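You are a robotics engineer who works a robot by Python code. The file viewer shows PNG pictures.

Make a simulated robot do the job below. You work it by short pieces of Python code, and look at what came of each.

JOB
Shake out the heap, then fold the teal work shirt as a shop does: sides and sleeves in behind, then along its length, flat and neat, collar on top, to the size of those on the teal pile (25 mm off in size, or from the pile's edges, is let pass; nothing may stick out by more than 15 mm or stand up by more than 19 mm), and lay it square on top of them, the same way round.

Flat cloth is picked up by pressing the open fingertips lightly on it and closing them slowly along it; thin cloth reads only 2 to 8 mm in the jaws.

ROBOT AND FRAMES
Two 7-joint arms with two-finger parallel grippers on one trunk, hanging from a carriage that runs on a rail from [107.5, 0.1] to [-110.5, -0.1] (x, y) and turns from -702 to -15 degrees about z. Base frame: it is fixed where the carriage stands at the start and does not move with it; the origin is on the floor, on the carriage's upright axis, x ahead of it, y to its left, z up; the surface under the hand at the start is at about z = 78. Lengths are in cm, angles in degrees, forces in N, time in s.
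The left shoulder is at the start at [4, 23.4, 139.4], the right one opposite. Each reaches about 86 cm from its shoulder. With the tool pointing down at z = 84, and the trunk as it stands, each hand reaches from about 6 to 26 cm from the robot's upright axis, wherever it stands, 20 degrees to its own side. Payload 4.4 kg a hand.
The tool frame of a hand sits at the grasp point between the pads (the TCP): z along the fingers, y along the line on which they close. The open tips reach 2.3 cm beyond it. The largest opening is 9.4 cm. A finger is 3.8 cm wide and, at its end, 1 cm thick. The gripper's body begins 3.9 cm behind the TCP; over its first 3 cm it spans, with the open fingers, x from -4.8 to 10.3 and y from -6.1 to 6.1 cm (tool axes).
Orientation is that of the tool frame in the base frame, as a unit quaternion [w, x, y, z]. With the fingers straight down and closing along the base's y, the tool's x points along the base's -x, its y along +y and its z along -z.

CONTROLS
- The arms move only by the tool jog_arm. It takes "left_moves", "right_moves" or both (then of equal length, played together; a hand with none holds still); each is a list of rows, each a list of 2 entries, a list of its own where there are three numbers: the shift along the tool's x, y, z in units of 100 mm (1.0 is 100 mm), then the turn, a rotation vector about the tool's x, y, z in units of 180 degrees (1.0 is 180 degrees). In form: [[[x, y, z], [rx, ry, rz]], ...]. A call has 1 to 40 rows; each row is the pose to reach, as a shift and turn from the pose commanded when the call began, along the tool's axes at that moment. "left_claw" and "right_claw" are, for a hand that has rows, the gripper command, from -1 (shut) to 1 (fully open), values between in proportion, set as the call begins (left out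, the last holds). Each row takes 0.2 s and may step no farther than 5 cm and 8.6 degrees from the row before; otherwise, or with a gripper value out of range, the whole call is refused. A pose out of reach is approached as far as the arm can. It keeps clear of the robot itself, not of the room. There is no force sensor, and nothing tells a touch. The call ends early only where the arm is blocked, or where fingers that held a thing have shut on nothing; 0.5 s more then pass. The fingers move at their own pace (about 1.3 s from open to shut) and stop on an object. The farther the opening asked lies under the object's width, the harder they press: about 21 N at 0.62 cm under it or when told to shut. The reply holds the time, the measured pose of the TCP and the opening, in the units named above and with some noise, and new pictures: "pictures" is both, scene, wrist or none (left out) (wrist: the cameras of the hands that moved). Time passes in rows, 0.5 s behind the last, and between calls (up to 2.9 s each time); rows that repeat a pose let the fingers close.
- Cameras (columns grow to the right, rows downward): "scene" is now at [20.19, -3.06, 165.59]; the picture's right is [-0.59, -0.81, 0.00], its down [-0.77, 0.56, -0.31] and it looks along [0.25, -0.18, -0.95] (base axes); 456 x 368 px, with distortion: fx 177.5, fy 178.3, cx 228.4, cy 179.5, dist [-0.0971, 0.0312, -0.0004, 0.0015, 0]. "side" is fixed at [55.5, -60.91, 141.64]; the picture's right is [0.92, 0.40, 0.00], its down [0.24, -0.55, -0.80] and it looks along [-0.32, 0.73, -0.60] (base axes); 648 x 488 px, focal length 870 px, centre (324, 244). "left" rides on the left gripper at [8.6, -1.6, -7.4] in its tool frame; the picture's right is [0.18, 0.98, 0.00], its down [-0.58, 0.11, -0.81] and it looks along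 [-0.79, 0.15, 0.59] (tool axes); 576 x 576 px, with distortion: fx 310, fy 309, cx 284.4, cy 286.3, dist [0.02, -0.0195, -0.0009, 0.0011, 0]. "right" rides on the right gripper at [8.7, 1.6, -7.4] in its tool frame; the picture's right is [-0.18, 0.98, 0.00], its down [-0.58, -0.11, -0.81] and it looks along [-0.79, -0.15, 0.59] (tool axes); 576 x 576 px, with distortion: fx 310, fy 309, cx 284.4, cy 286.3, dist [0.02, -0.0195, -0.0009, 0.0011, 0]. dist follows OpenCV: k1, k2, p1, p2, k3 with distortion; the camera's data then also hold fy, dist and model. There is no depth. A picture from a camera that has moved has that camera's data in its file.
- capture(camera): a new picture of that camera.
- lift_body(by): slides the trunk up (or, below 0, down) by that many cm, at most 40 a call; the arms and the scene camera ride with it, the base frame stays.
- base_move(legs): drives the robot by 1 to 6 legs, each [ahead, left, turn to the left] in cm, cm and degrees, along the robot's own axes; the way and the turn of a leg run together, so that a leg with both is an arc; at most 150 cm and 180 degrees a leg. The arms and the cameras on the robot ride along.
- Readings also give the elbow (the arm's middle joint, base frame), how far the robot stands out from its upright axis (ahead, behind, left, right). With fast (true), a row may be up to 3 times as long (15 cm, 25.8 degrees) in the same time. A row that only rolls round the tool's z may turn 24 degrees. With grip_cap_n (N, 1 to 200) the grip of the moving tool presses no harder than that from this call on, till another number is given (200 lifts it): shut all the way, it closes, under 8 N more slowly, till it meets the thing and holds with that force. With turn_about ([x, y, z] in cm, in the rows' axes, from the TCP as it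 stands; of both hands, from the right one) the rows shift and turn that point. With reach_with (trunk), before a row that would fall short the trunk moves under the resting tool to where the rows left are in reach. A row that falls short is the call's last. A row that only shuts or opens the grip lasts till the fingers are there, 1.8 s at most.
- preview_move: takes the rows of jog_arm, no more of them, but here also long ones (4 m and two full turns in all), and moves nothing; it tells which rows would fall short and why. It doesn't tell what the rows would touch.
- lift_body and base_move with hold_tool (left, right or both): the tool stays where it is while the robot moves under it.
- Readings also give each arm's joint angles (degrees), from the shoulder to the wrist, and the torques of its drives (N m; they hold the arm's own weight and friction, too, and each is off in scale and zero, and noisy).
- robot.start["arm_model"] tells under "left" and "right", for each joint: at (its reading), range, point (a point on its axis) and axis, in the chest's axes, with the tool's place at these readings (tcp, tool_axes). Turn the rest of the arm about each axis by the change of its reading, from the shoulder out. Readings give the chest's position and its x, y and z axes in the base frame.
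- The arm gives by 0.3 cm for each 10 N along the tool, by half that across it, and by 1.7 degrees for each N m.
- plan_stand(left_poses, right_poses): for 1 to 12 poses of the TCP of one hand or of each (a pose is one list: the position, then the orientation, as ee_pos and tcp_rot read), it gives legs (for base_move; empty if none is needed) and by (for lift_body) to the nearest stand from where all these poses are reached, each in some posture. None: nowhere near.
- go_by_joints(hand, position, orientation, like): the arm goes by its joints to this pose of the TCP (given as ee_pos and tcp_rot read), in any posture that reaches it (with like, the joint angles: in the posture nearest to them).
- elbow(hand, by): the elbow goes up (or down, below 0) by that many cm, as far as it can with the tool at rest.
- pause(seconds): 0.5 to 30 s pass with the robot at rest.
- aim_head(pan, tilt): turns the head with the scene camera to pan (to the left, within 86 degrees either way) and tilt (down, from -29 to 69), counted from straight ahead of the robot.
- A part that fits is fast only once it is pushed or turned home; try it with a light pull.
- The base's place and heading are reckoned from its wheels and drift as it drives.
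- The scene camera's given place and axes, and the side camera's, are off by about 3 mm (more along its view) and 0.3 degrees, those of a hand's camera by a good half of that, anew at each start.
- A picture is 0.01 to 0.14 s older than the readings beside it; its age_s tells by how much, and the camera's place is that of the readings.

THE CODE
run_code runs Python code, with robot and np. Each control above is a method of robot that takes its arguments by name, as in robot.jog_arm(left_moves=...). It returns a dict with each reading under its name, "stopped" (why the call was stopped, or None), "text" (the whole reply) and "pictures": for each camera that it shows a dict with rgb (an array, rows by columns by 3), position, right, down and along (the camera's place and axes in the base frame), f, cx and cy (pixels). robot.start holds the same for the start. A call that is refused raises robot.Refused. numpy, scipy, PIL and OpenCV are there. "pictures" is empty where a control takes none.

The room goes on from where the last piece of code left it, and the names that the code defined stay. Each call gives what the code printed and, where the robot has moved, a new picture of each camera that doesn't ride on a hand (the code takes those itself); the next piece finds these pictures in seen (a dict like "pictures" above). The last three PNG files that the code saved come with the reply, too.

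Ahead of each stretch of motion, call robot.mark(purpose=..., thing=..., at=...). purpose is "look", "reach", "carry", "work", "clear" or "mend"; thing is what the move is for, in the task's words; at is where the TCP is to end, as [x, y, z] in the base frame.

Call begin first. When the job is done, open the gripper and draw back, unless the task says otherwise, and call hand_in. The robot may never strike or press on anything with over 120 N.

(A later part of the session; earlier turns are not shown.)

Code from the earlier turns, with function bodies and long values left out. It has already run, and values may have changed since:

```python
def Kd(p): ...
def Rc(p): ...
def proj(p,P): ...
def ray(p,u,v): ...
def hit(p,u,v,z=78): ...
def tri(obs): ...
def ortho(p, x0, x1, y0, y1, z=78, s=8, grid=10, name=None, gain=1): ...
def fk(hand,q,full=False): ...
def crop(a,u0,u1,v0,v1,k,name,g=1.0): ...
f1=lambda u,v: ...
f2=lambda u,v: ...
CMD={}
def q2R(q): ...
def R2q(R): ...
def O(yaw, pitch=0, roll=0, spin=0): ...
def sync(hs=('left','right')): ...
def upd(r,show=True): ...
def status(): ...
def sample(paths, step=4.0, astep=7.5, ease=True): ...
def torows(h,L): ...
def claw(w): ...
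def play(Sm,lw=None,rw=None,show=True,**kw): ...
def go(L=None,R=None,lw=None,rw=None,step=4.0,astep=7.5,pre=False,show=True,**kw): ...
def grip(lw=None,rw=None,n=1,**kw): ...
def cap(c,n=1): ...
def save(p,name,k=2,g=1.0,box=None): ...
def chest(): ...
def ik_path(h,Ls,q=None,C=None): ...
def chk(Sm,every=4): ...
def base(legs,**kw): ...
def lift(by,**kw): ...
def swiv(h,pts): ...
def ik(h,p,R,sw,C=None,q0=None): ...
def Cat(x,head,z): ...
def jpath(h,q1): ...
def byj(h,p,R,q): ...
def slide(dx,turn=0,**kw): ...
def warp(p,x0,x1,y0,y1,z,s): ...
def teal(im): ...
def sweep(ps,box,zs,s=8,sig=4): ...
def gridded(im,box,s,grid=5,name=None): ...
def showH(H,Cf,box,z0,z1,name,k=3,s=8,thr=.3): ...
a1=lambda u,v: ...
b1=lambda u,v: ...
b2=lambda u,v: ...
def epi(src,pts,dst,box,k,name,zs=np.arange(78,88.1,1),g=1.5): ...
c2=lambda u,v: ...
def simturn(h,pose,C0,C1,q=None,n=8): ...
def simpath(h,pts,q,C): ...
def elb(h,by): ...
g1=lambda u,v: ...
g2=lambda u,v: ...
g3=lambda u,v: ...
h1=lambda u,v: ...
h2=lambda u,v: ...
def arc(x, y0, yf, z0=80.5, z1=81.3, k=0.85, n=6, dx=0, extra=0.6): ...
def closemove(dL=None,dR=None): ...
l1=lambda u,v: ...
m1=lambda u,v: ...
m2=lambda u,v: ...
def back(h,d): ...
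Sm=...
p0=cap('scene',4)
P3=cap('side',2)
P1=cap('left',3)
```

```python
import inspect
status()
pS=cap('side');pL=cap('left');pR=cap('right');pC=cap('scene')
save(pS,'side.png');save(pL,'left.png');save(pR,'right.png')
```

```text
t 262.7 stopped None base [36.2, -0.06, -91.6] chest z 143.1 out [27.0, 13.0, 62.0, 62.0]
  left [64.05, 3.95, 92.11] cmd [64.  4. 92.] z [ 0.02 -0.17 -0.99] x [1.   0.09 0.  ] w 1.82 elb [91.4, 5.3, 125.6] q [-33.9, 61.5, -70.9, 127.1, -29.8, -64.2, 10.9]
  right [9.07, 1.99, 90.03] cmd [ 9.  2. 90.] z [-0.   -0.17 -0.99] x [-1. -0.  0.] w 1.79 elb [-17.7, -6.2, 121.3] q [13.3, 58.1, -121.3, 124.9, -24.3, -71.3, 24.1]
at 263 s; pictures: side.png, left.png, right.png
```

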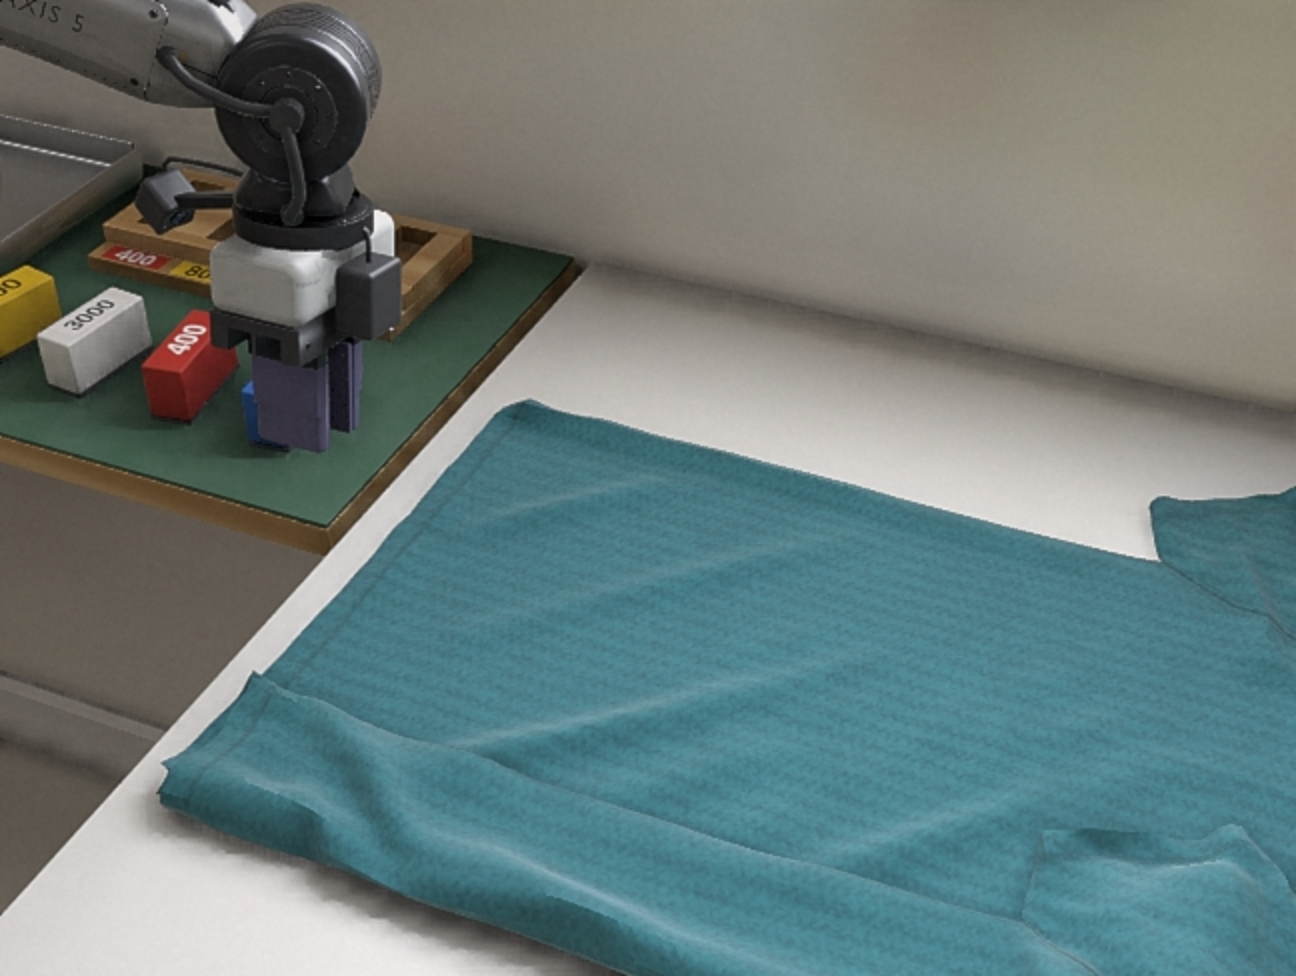

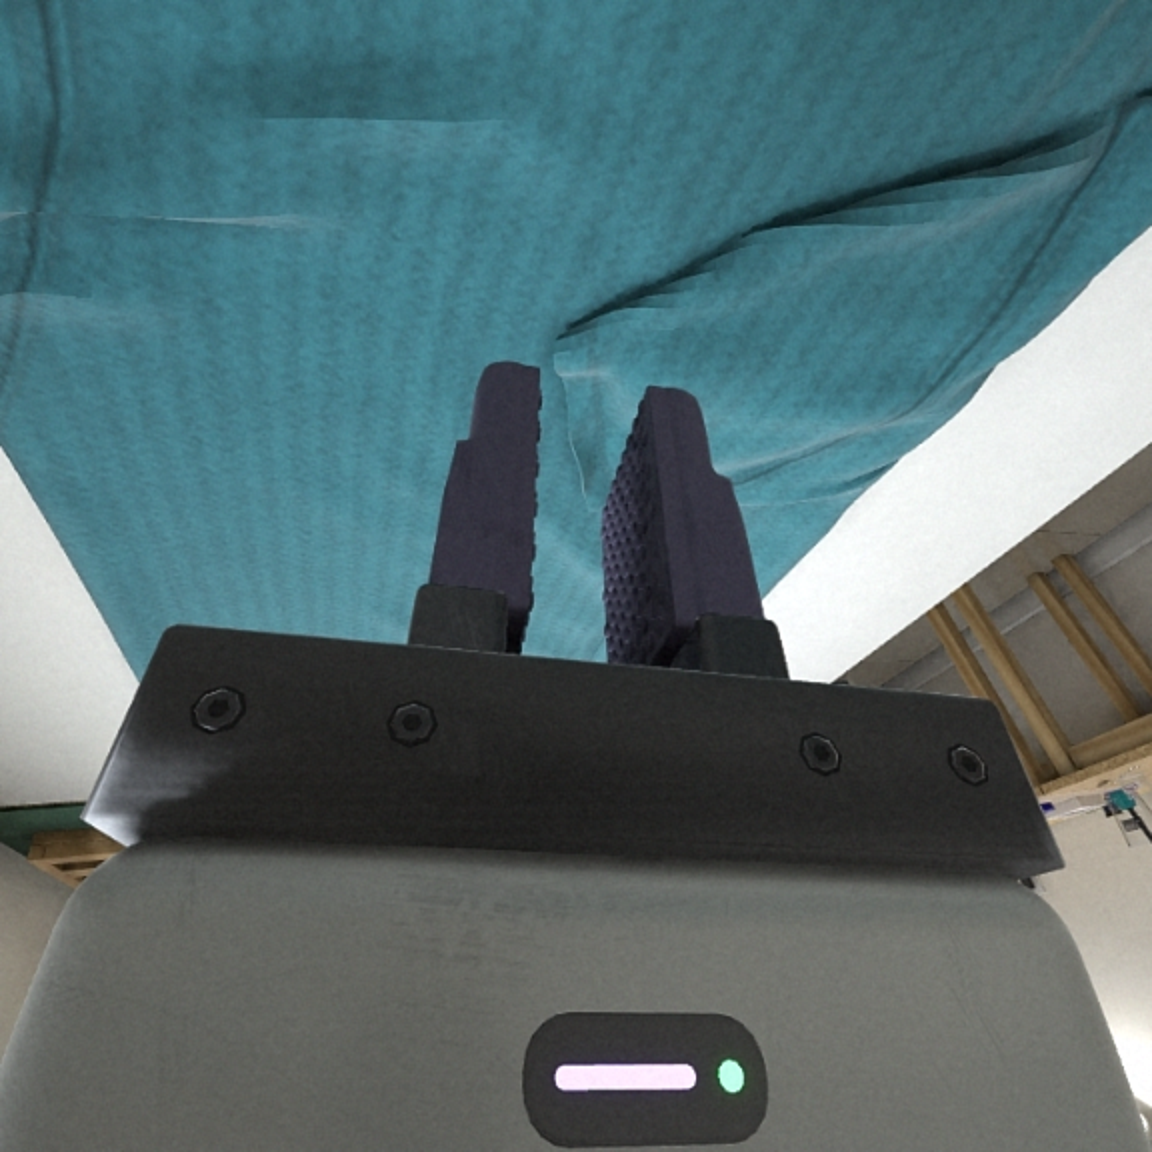

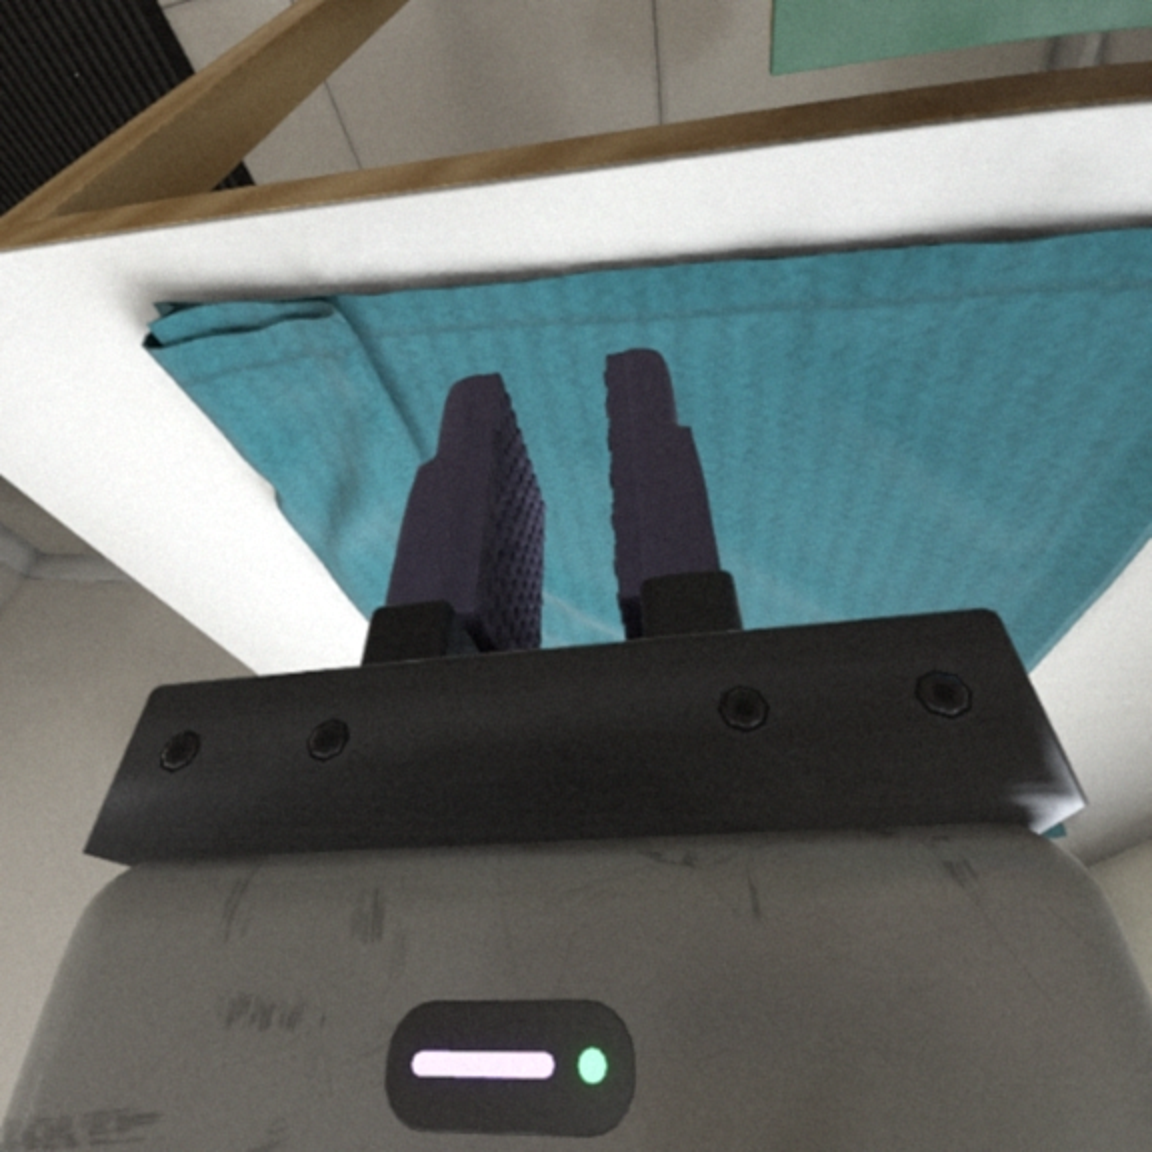

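```python
ortho(pS,0,70,-30,40,z=78.5,s=12,grid=5,name='o_side.png')
ortho(pC,0,120,-40,40,z=78.5,s=8,grid=10,name='o_scene.png')
ortho(pL,40,90,-30,40,z=78.5,s=12,grid=5,name='o_left.png')
```

```text
at 263 s; pictures: o_side.png, o_scene.png, o_left.png
```

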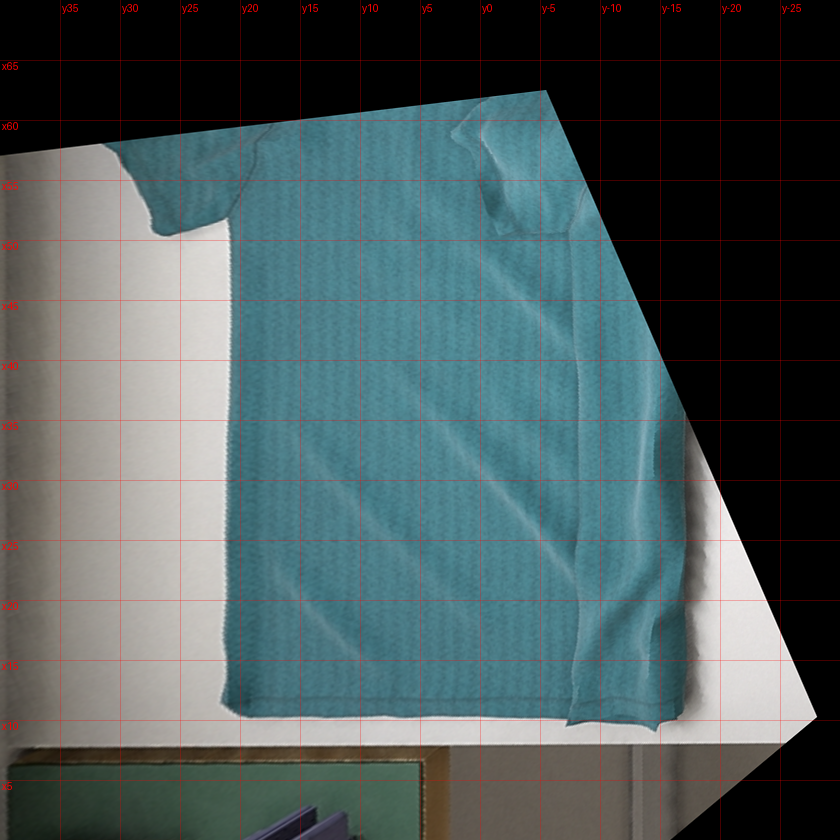

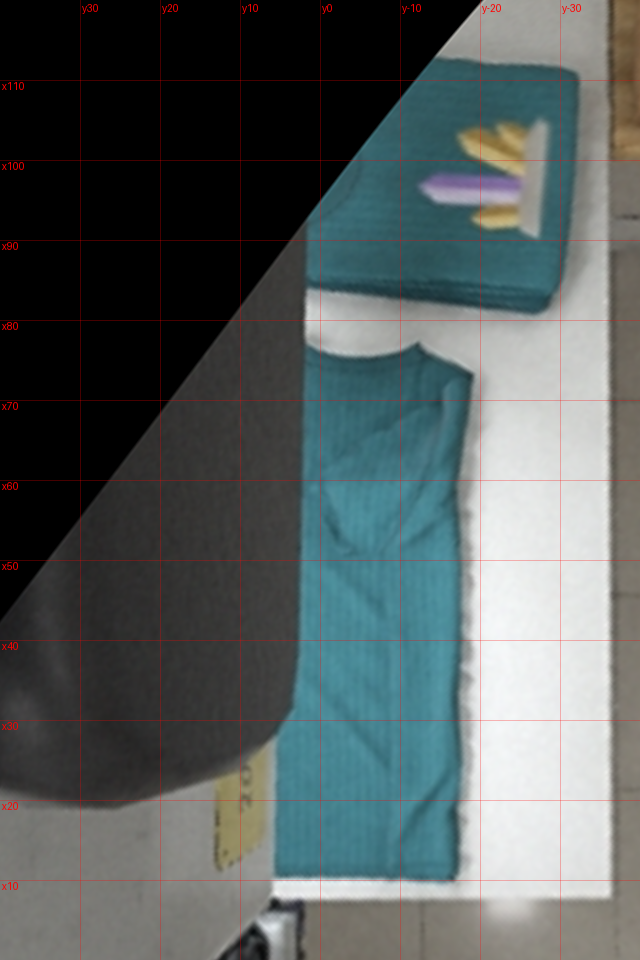

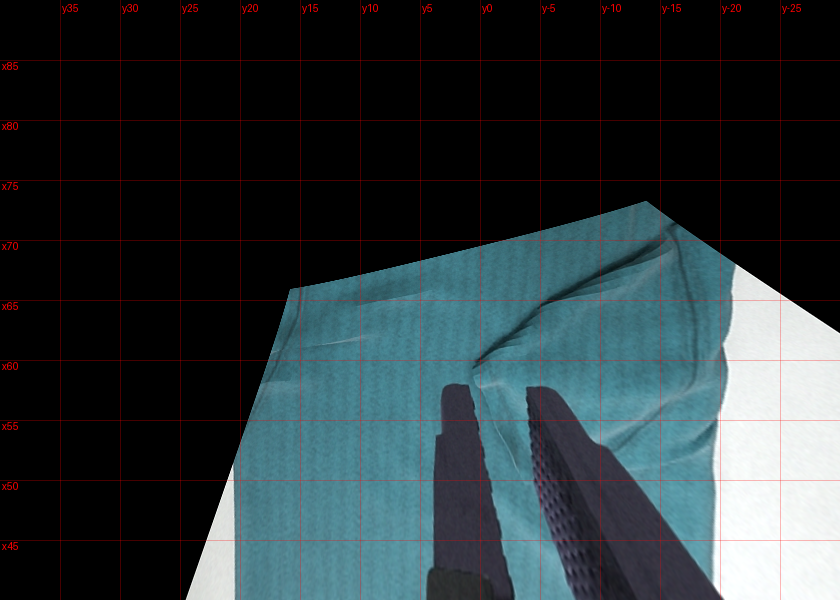

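```python
print(hit(pS,470/2,235/2,81), hit(pS,390/2,330/2,79), hit(pS,250/2,385/2,82), hit(pS,200/2,312/2,83))
Lp=[([60,15,92],O(195,0,4)),([56,25.5,89],O(205,0,0)),([55,27.5,80.5],O(205,0,0)),([55,24,85],O(200,0,-8)),([55,15,89.5],O(185,0,-22)),([55,5,89],O(170,0,-36)),([55,-3,85.5],O(158,0,-48)),([55,-6.5,82.6],O(155,0,-50))]
Rp=[([11,11,89],O(0,0,-4)),([12.4,19.4,86],O(0)),([12.4,19.4,80.5],O(0)),([12.4,17,83],O(0,0,8)),([12.2,12.5,85.3],O(0,0,22)),([12,7.5,85.3],O(0,0,36)),([11.8,4,83.6],O(0,0,48)),([11.8,2.6,82],O(0,0,50))]
Sm=sample({'left':Lp,'right':Rp})
chk(Sm,2)
```

```text
[ 0.03804289 35.26113538 81.        ] [-0.52729643 24.55089765 79.        ] [-2.53854581 11.45918953 82.        ] [-9.31335143 16.13374021 83.        ]
left max elbow y 17.8 max err 0.05 end q [  7.  32. -78.  93.  51. -99. -46.] elbow [ 76.5  -9.7 109.9]
right max elbow y 0.9 max err 0.04 end q [  34.   38. -129.   97.   76.  -49.  -25.] elbow [ -8.9 -18.3 116.3]
at 263 s; pictures: none, as the robot has not moved
```

```python
robot.mark(purpose='reach',thing='left sleeve and left hem corner of the teal work shirt',at=[55,27.5,80.5])
go(L=[([60,15,92],O(195,0,4)),([56,25.5,88],O(203,0,0))],R=[([11,11,89],O(0,0,-4)),([12.4,19.0,86],O(0))],lw=4.4,rw=4.0)
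pL=cap('left');pR=cap('right');pS=cap('side')
ortho(pL,40,75,5,40,z=78.5,s=22,grid=5,name='o_left.png')
ortho(pR,0,30,5,35,z=78.5,s=22,grid=5,name='o_right.png')
save(pL,'left.png')
```

```text
t 264.5 stopped None base [36.2, -0.05, -91.6] chest z 143.0 out [27.0, 34.0, 53.0, 56.0]
  left [56.0, 25.48, 88.08] cmd [56.  25.5 88. ] z [ 0.  0. -1.] x [0.92 0.39 0.  ] w 4.45 elb [82.1, 17.2, 122.1] q [-48.1, 40.4, -75.6, 101.9, -44.5, -61.1, 35.8]
  right [12.38, 19.01, 86.03] cmd [12.4 19.  86. ] z [ 0. -0. -1.] x [-1.  0. -0.] w 3.95 elb [-11.7, 1.0, 114.9] q [-4.3, 45.0, -123.4, 107.6, -28.4, -72.2, 34.0]
at 264 s; pictures: scene, side, o_left.png, o_right.png, left.png
```

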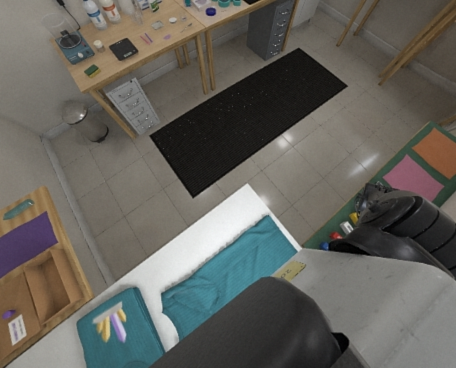

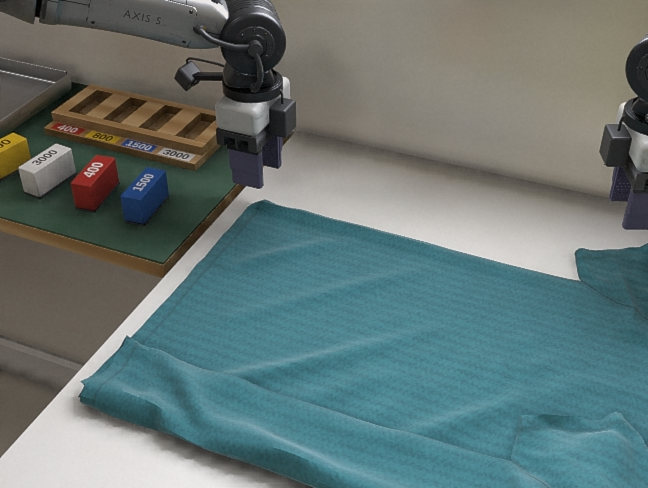

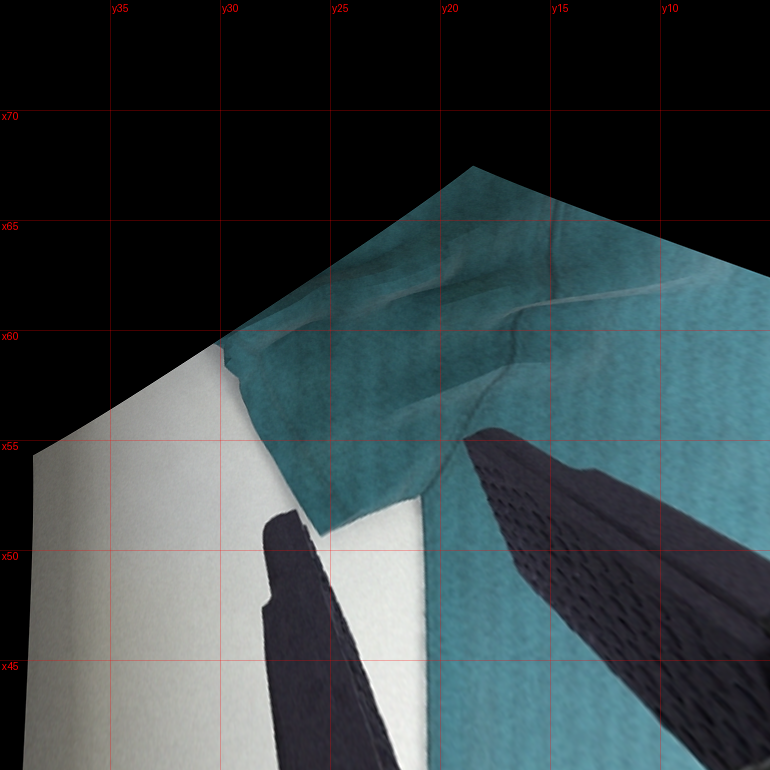

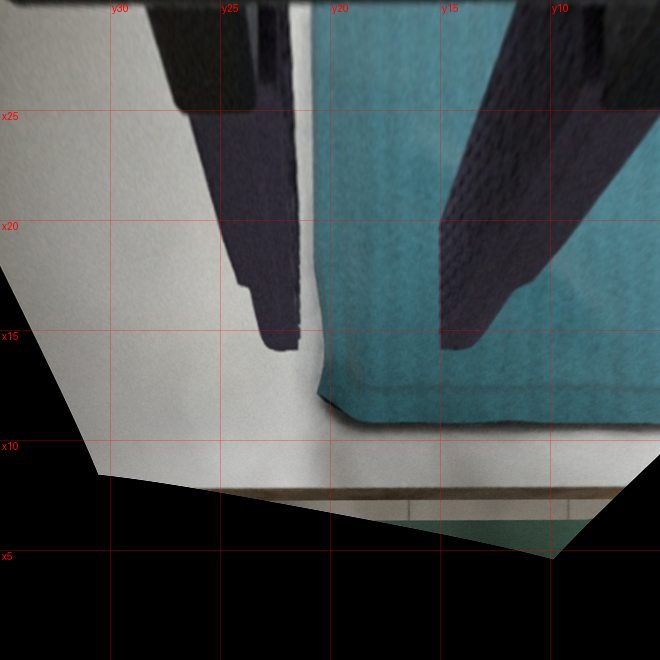

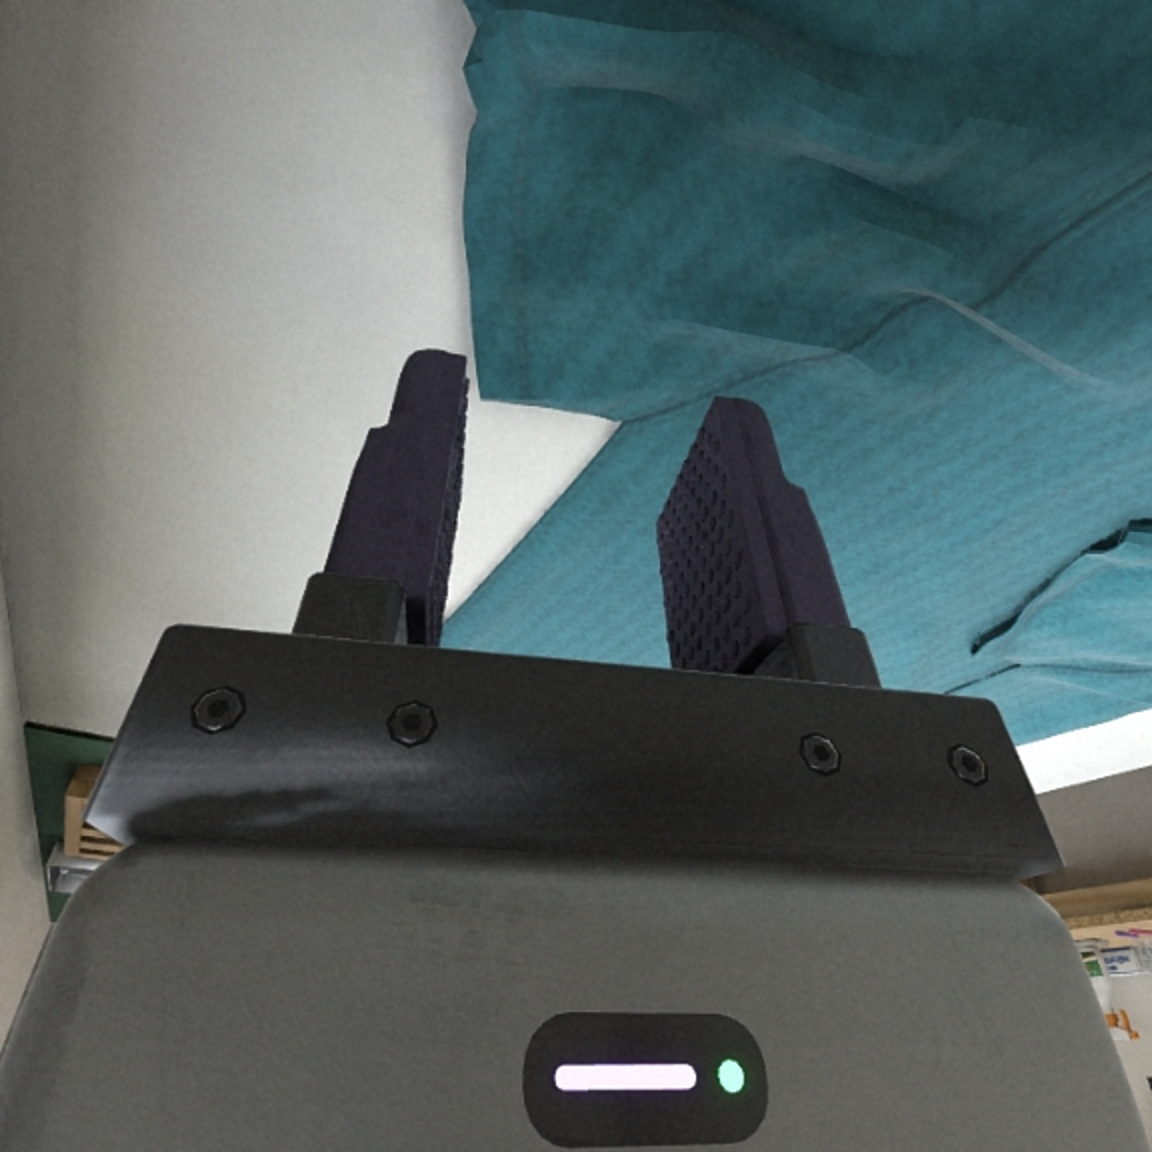

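```python
go(L=[([56.4,26.8,83],O(207)),([56.4,26.8,80.5],O(207))],R=[([12.8,19.1,83],O(0)),([12.8,19.1,80.5],O(0))],step=3)
pL=cap('left');pR=cap('right')
save(pL,'left.png',k=2,box=(100,480,0,380));save(pR,'right.png',k=2,box=(100,480,0,380))
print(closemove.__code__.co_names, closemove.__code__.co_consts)
```

```text
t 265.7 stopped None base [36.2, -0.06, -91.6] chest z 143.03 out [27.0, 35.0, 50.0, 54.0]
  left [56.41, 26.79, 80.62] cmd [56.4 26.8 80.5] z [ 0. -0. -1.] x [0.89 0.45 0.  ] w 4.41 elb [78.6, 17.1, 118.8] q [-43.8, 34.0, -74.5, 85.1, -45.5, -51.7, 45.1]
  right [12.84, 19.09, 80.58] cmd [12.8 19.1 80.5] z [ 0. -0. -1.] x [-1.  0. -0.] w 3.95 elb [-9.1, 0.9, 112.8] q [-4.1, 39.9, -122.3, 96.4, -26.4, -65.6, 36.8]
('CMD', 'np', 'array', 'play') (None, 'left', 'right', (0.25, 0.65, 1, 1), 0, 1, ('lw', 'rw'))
at 266 s; pictures: scene, side, left.png, right.png
```

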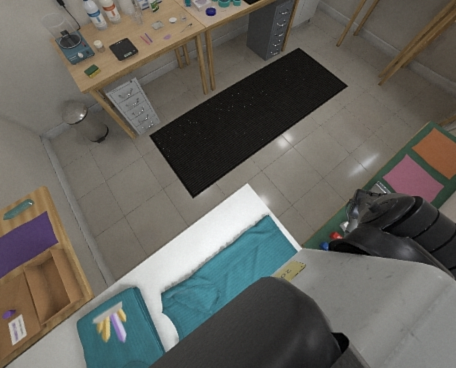

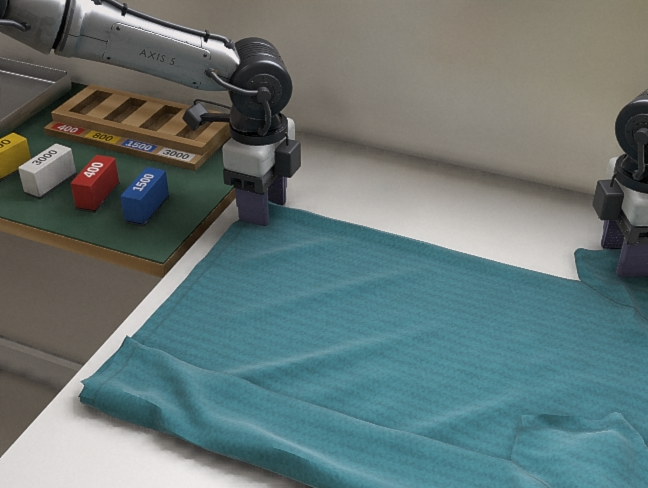

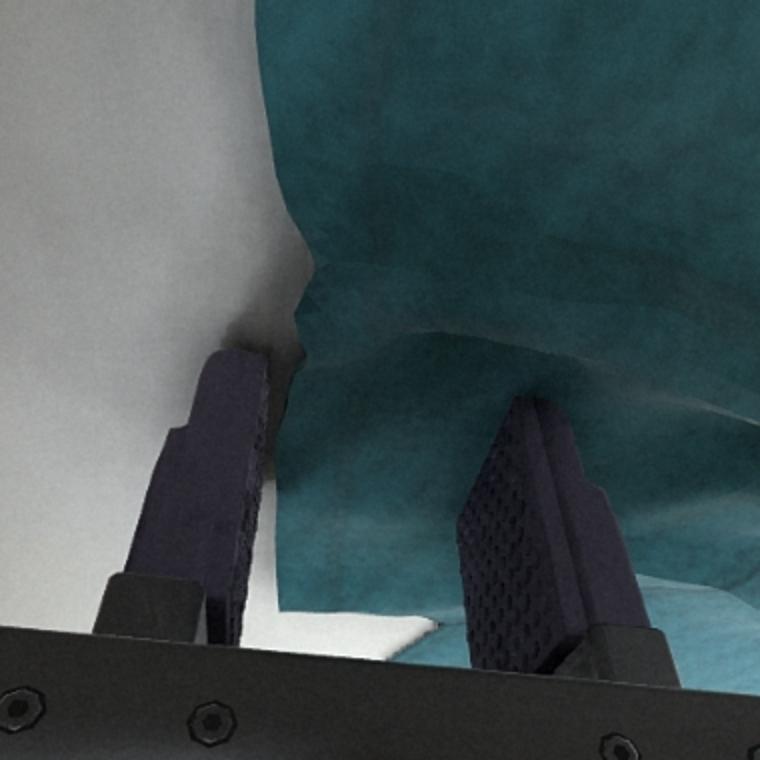

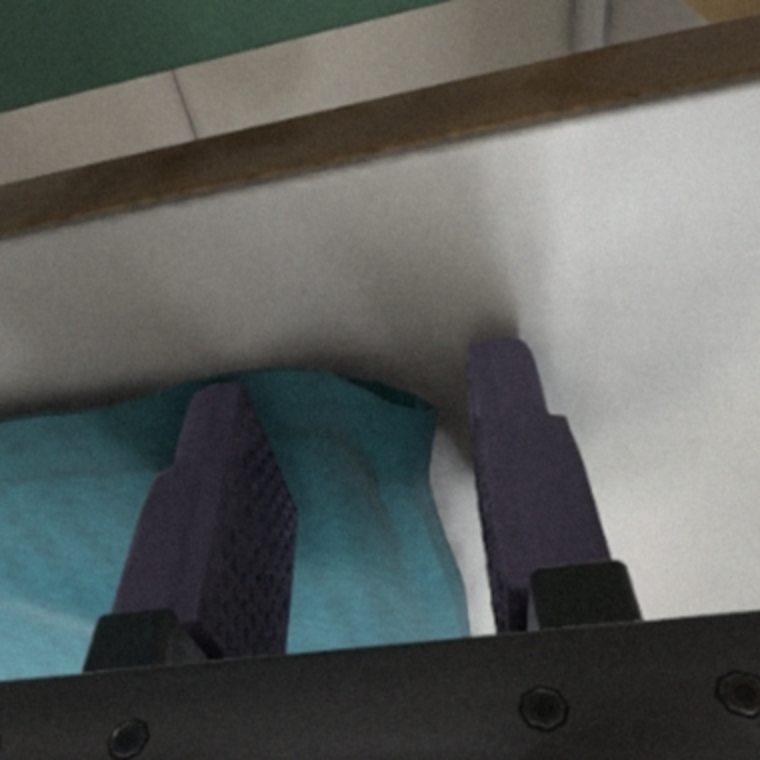

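```python
ortho(pL,45,70,15,40,z=78.8,s=30,grid=5,name='o_left.png',gain=1.5)
save(pL,'left.png',k=2,g=1.5)
```

```text
at 266 s; pictures: o_left.png, left.png
```

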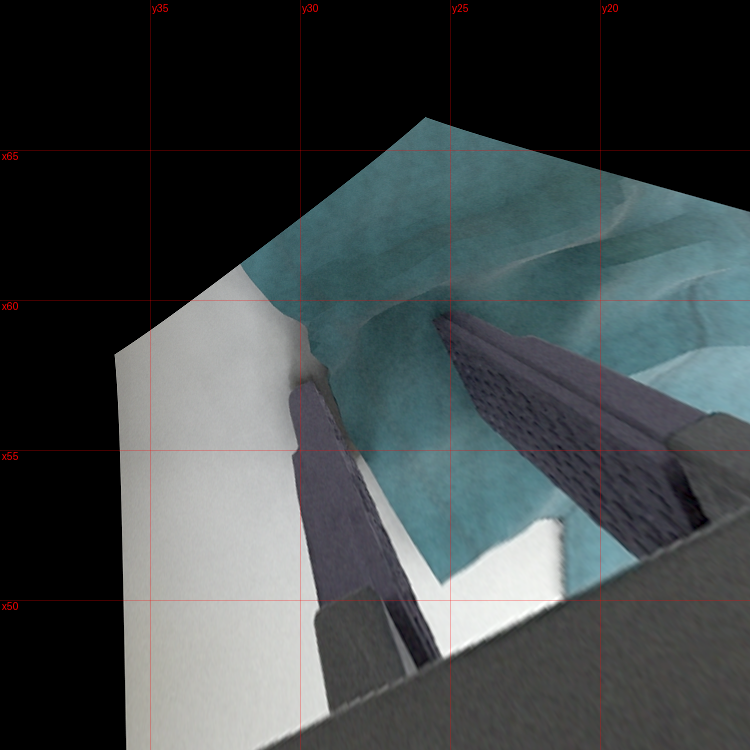

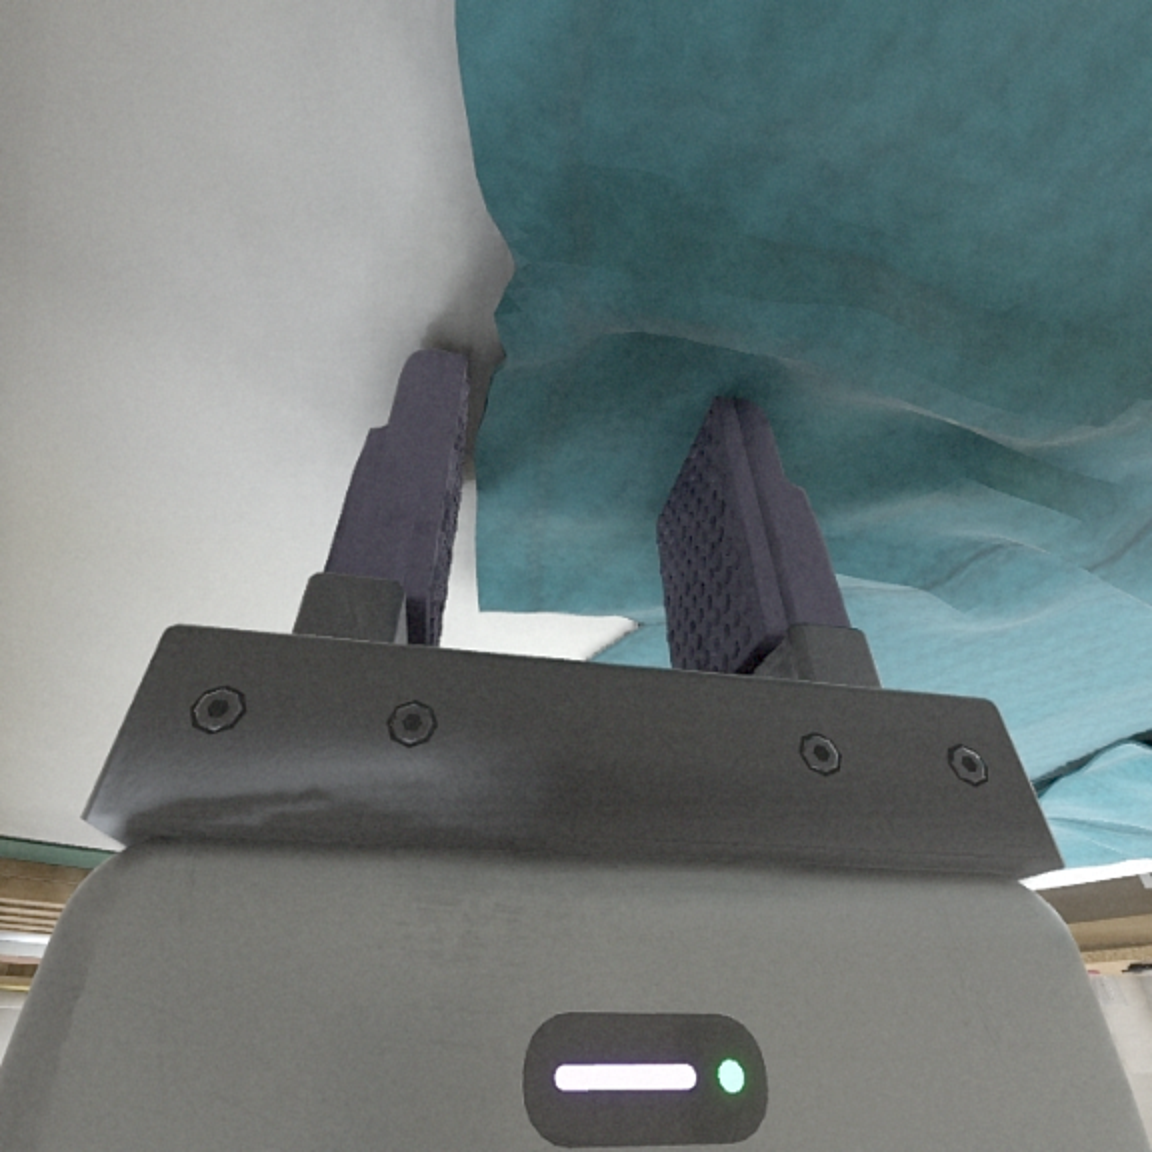

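```python
robot.mark(purpose='reach',thing='middle of the left cuff',at=[58.8,27.9,80.5])
go(L=[([56.6,26.9,82.3],O(207)),([58.6,27.8,82.3],O(207)),([58.8,27.9,80.5],O(207))],step=2)
pL=cap('left')
ortho(pL,45,70,15,40,z=78.8,s=30,grid=5,name='o_left.png',gain=1.5)
```

```text
t 267.0 stopped None base [36.2, -0.06, -91.6] chest z 143.03 out [27.0, 37.0, 51.0, 54.0]
  left [58.86, 27.91, 80.63] cmd [58.8 27.9 80.5] z [ 0. -0. -1.] x [0.89 0.45 0.  ] w 4.45 elb [79.6, 17.2, 119.7] q [-44.9, 35.7, -73.9, 83.6, -48.2, -49.5, 48.5]
  right [12.83, 19.06, 80.58] cmd [12.8 19.1 80.5] z [ 0. -0. -1.] x [-1. -0.  0.] w 3.95 elb [-9.1, 0.9, 112.8] q [-4.1, 39.9, -122.3, 96.4, -26.4, -65.7, 36.8]
at 267 s; pictures: scene, side, o_left.png
```

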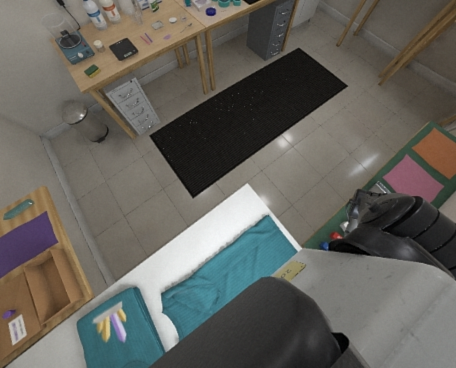

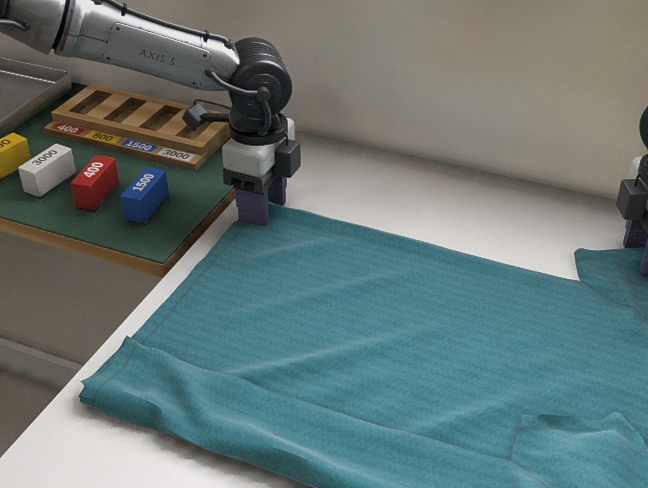

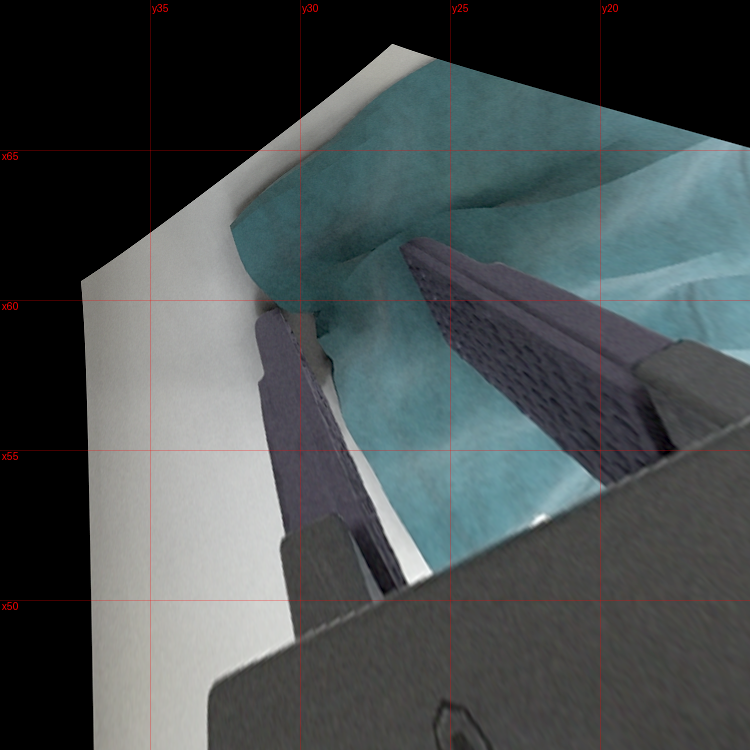

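```python
robot.mark(purpose='work',thing='left side and sleeve of the teal work shirt',at=[58.8,-6,82.8])
closemove([0.55,-1.07,0],[0,-1.3,0])
pL=cap('left');pR=cap('right')
save(pL,'left.png',k=2,box=(100,480,0,380),g=1.4);save(pR,'right.png',k=2,box=(100,480,0,380),g=1.3)
```

```text
t 268.3 stopped None base [36.2, -0.06, -91.6] chest z 143.02 out [27.0, 36.0, 52.0, 54.0]
  left [59.37, 26.79, 80.68] cmd [59.4 26.8 80.5] z [ 0.  0. -1.] x [0.89 0.45 0.  ] w 0.68 elb [80.3, 16.6, 119.8] q [-44.4, 37.1, -73.6, 85.5, -46.5, -49.3, 47.1]
  right [12.85, 17.77, 80.6] cmd [12.8 17.8 80.5] z [ 0. -0. -1.] x [-1. -0.  0.] w 0.34 elb [-9.5, 0.3, 113.0] q [-2.9, 40.6, -121.9, 97.8, -25.3, -65.4, 35.5]
at 268 s; pictures: scene, side, left.png, right.png
```

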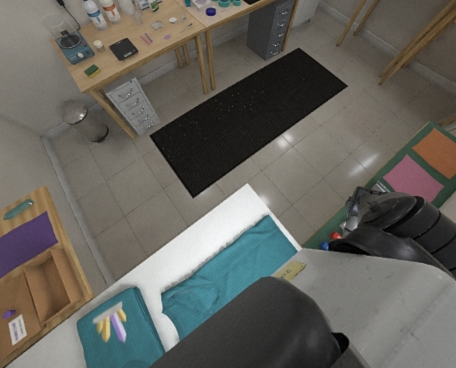

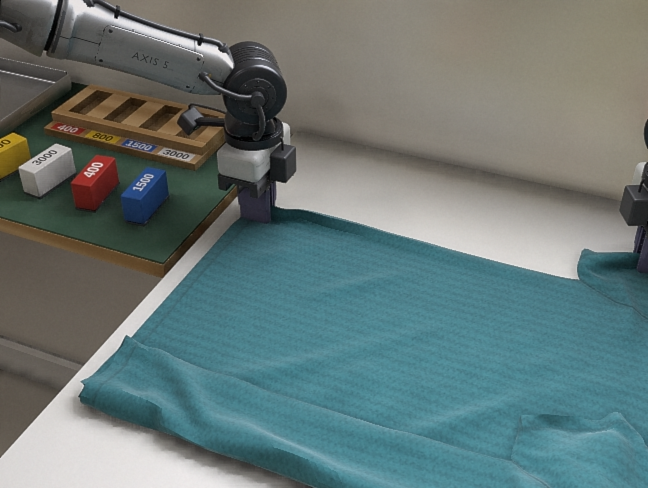

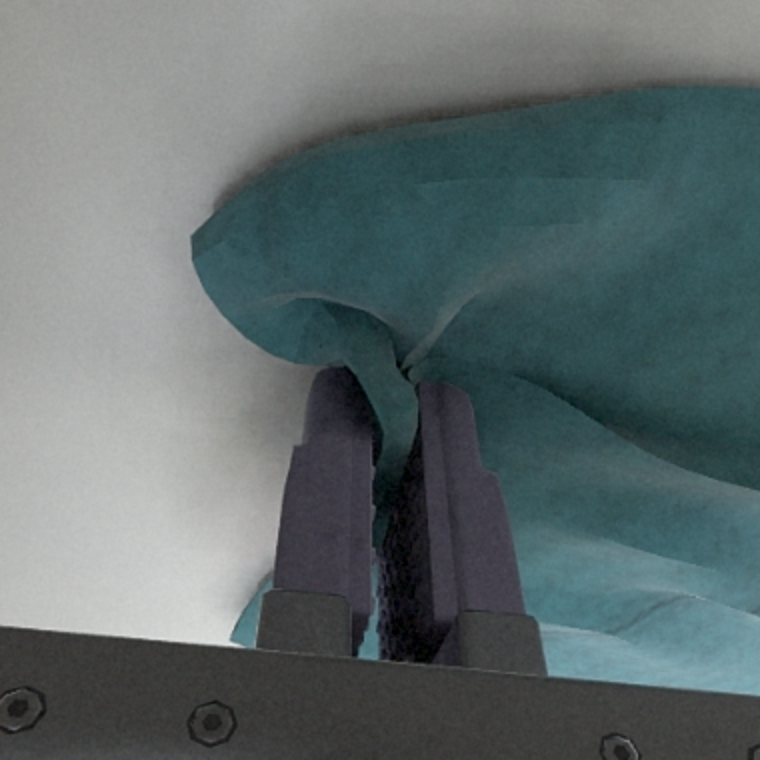

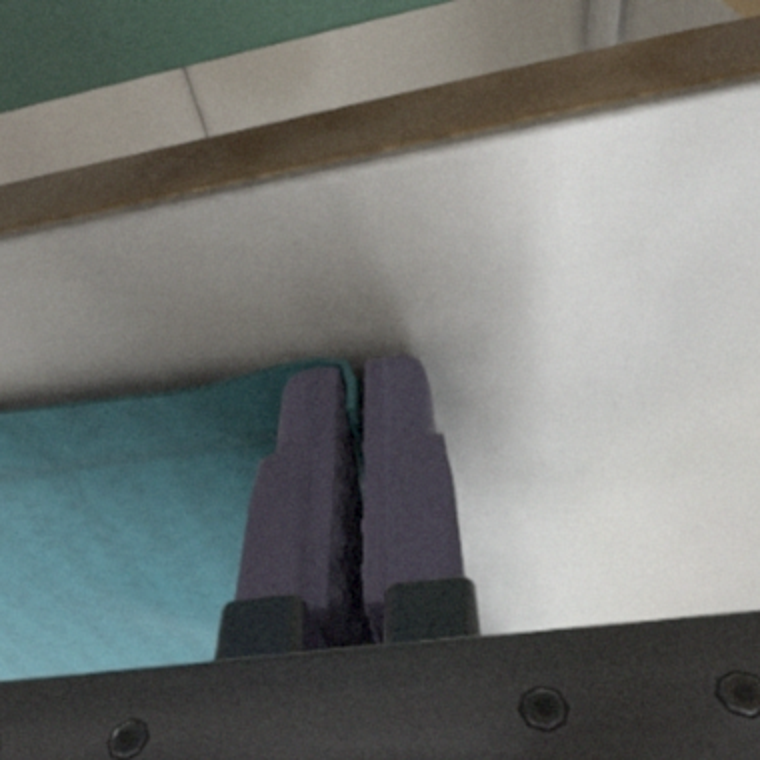

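```python
def tipP(tip,R):
    return (list(np.array(tip,float)-2.3*R.apply([0,0,1])),R)
Lp=[tipP([59.7,22.8,83],O(203,0,-8)),tipP([60.1,15,86.8],O(188,0,-22)),tipP([60.3,6.5,86.8],O(170,0,-36)),tipP([60.4,0,84.2],O(158,0,-46))]
Rp=[tipP([12.7,15.6,81],O(0,0,8)),tipP([12.5,12.2,82.8],O(0,0,22)),tipP([12.4,8.8,82.6],O(0,0,36)),tipP([12.3,6.6,81.6],O(0,0,46))]
Sm=sample({'left':Lp,'right':Rp},step=3)
chk(Sm,2)
play(Sm)
pL=cap('left');pR=cap('right');pS=cap('side')
save(pS,'side.png');save(pL,'left.png',g=1.3);save(pR,'right.png',g=1.2)
```

```text
left max elbow y 15.9 max err 0.04 end q [  5.  44. -84. 107.  49. -91. -38.] elbow [ 83.1  -8.  113.9]
right max elbow y -0.4 max err 0.04 end q [  31.   41. -128.  103.   64.  -49.  -15.] elbow [-10.  -16.6 116.2]
t 271.3 stopped None base [36.2, -0.06, -91.6] chest z 143.02 out [27.0, 9.0, 54.0, 55.0]
  left [59.75, -1.59, 85.82] cmd [59.8 -1.5 85.8] z [ 0.27  0.67 -0.69] x [ 0.93 -0.37  0.  ] w 0.38 elb [83.0, -7.9, 113.8] q [5.0, 43.3, -83.4, 106.8, 49.3, -91.8, -38.6]
  right [12.37, 4.9, 83.25] cmd [12.3  4.9 83.2] z [ 0.    0.72 -0.7 ] x [-1.  0.  0.] w 0.34 elb [-10.6, -15.3, 116.1] q [28.2, 42.0, -124.3, 103.0, 62.5, -51.9, -15.9]
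at 272 s; pictures: scene, side, side.png, left.png, right.png
```

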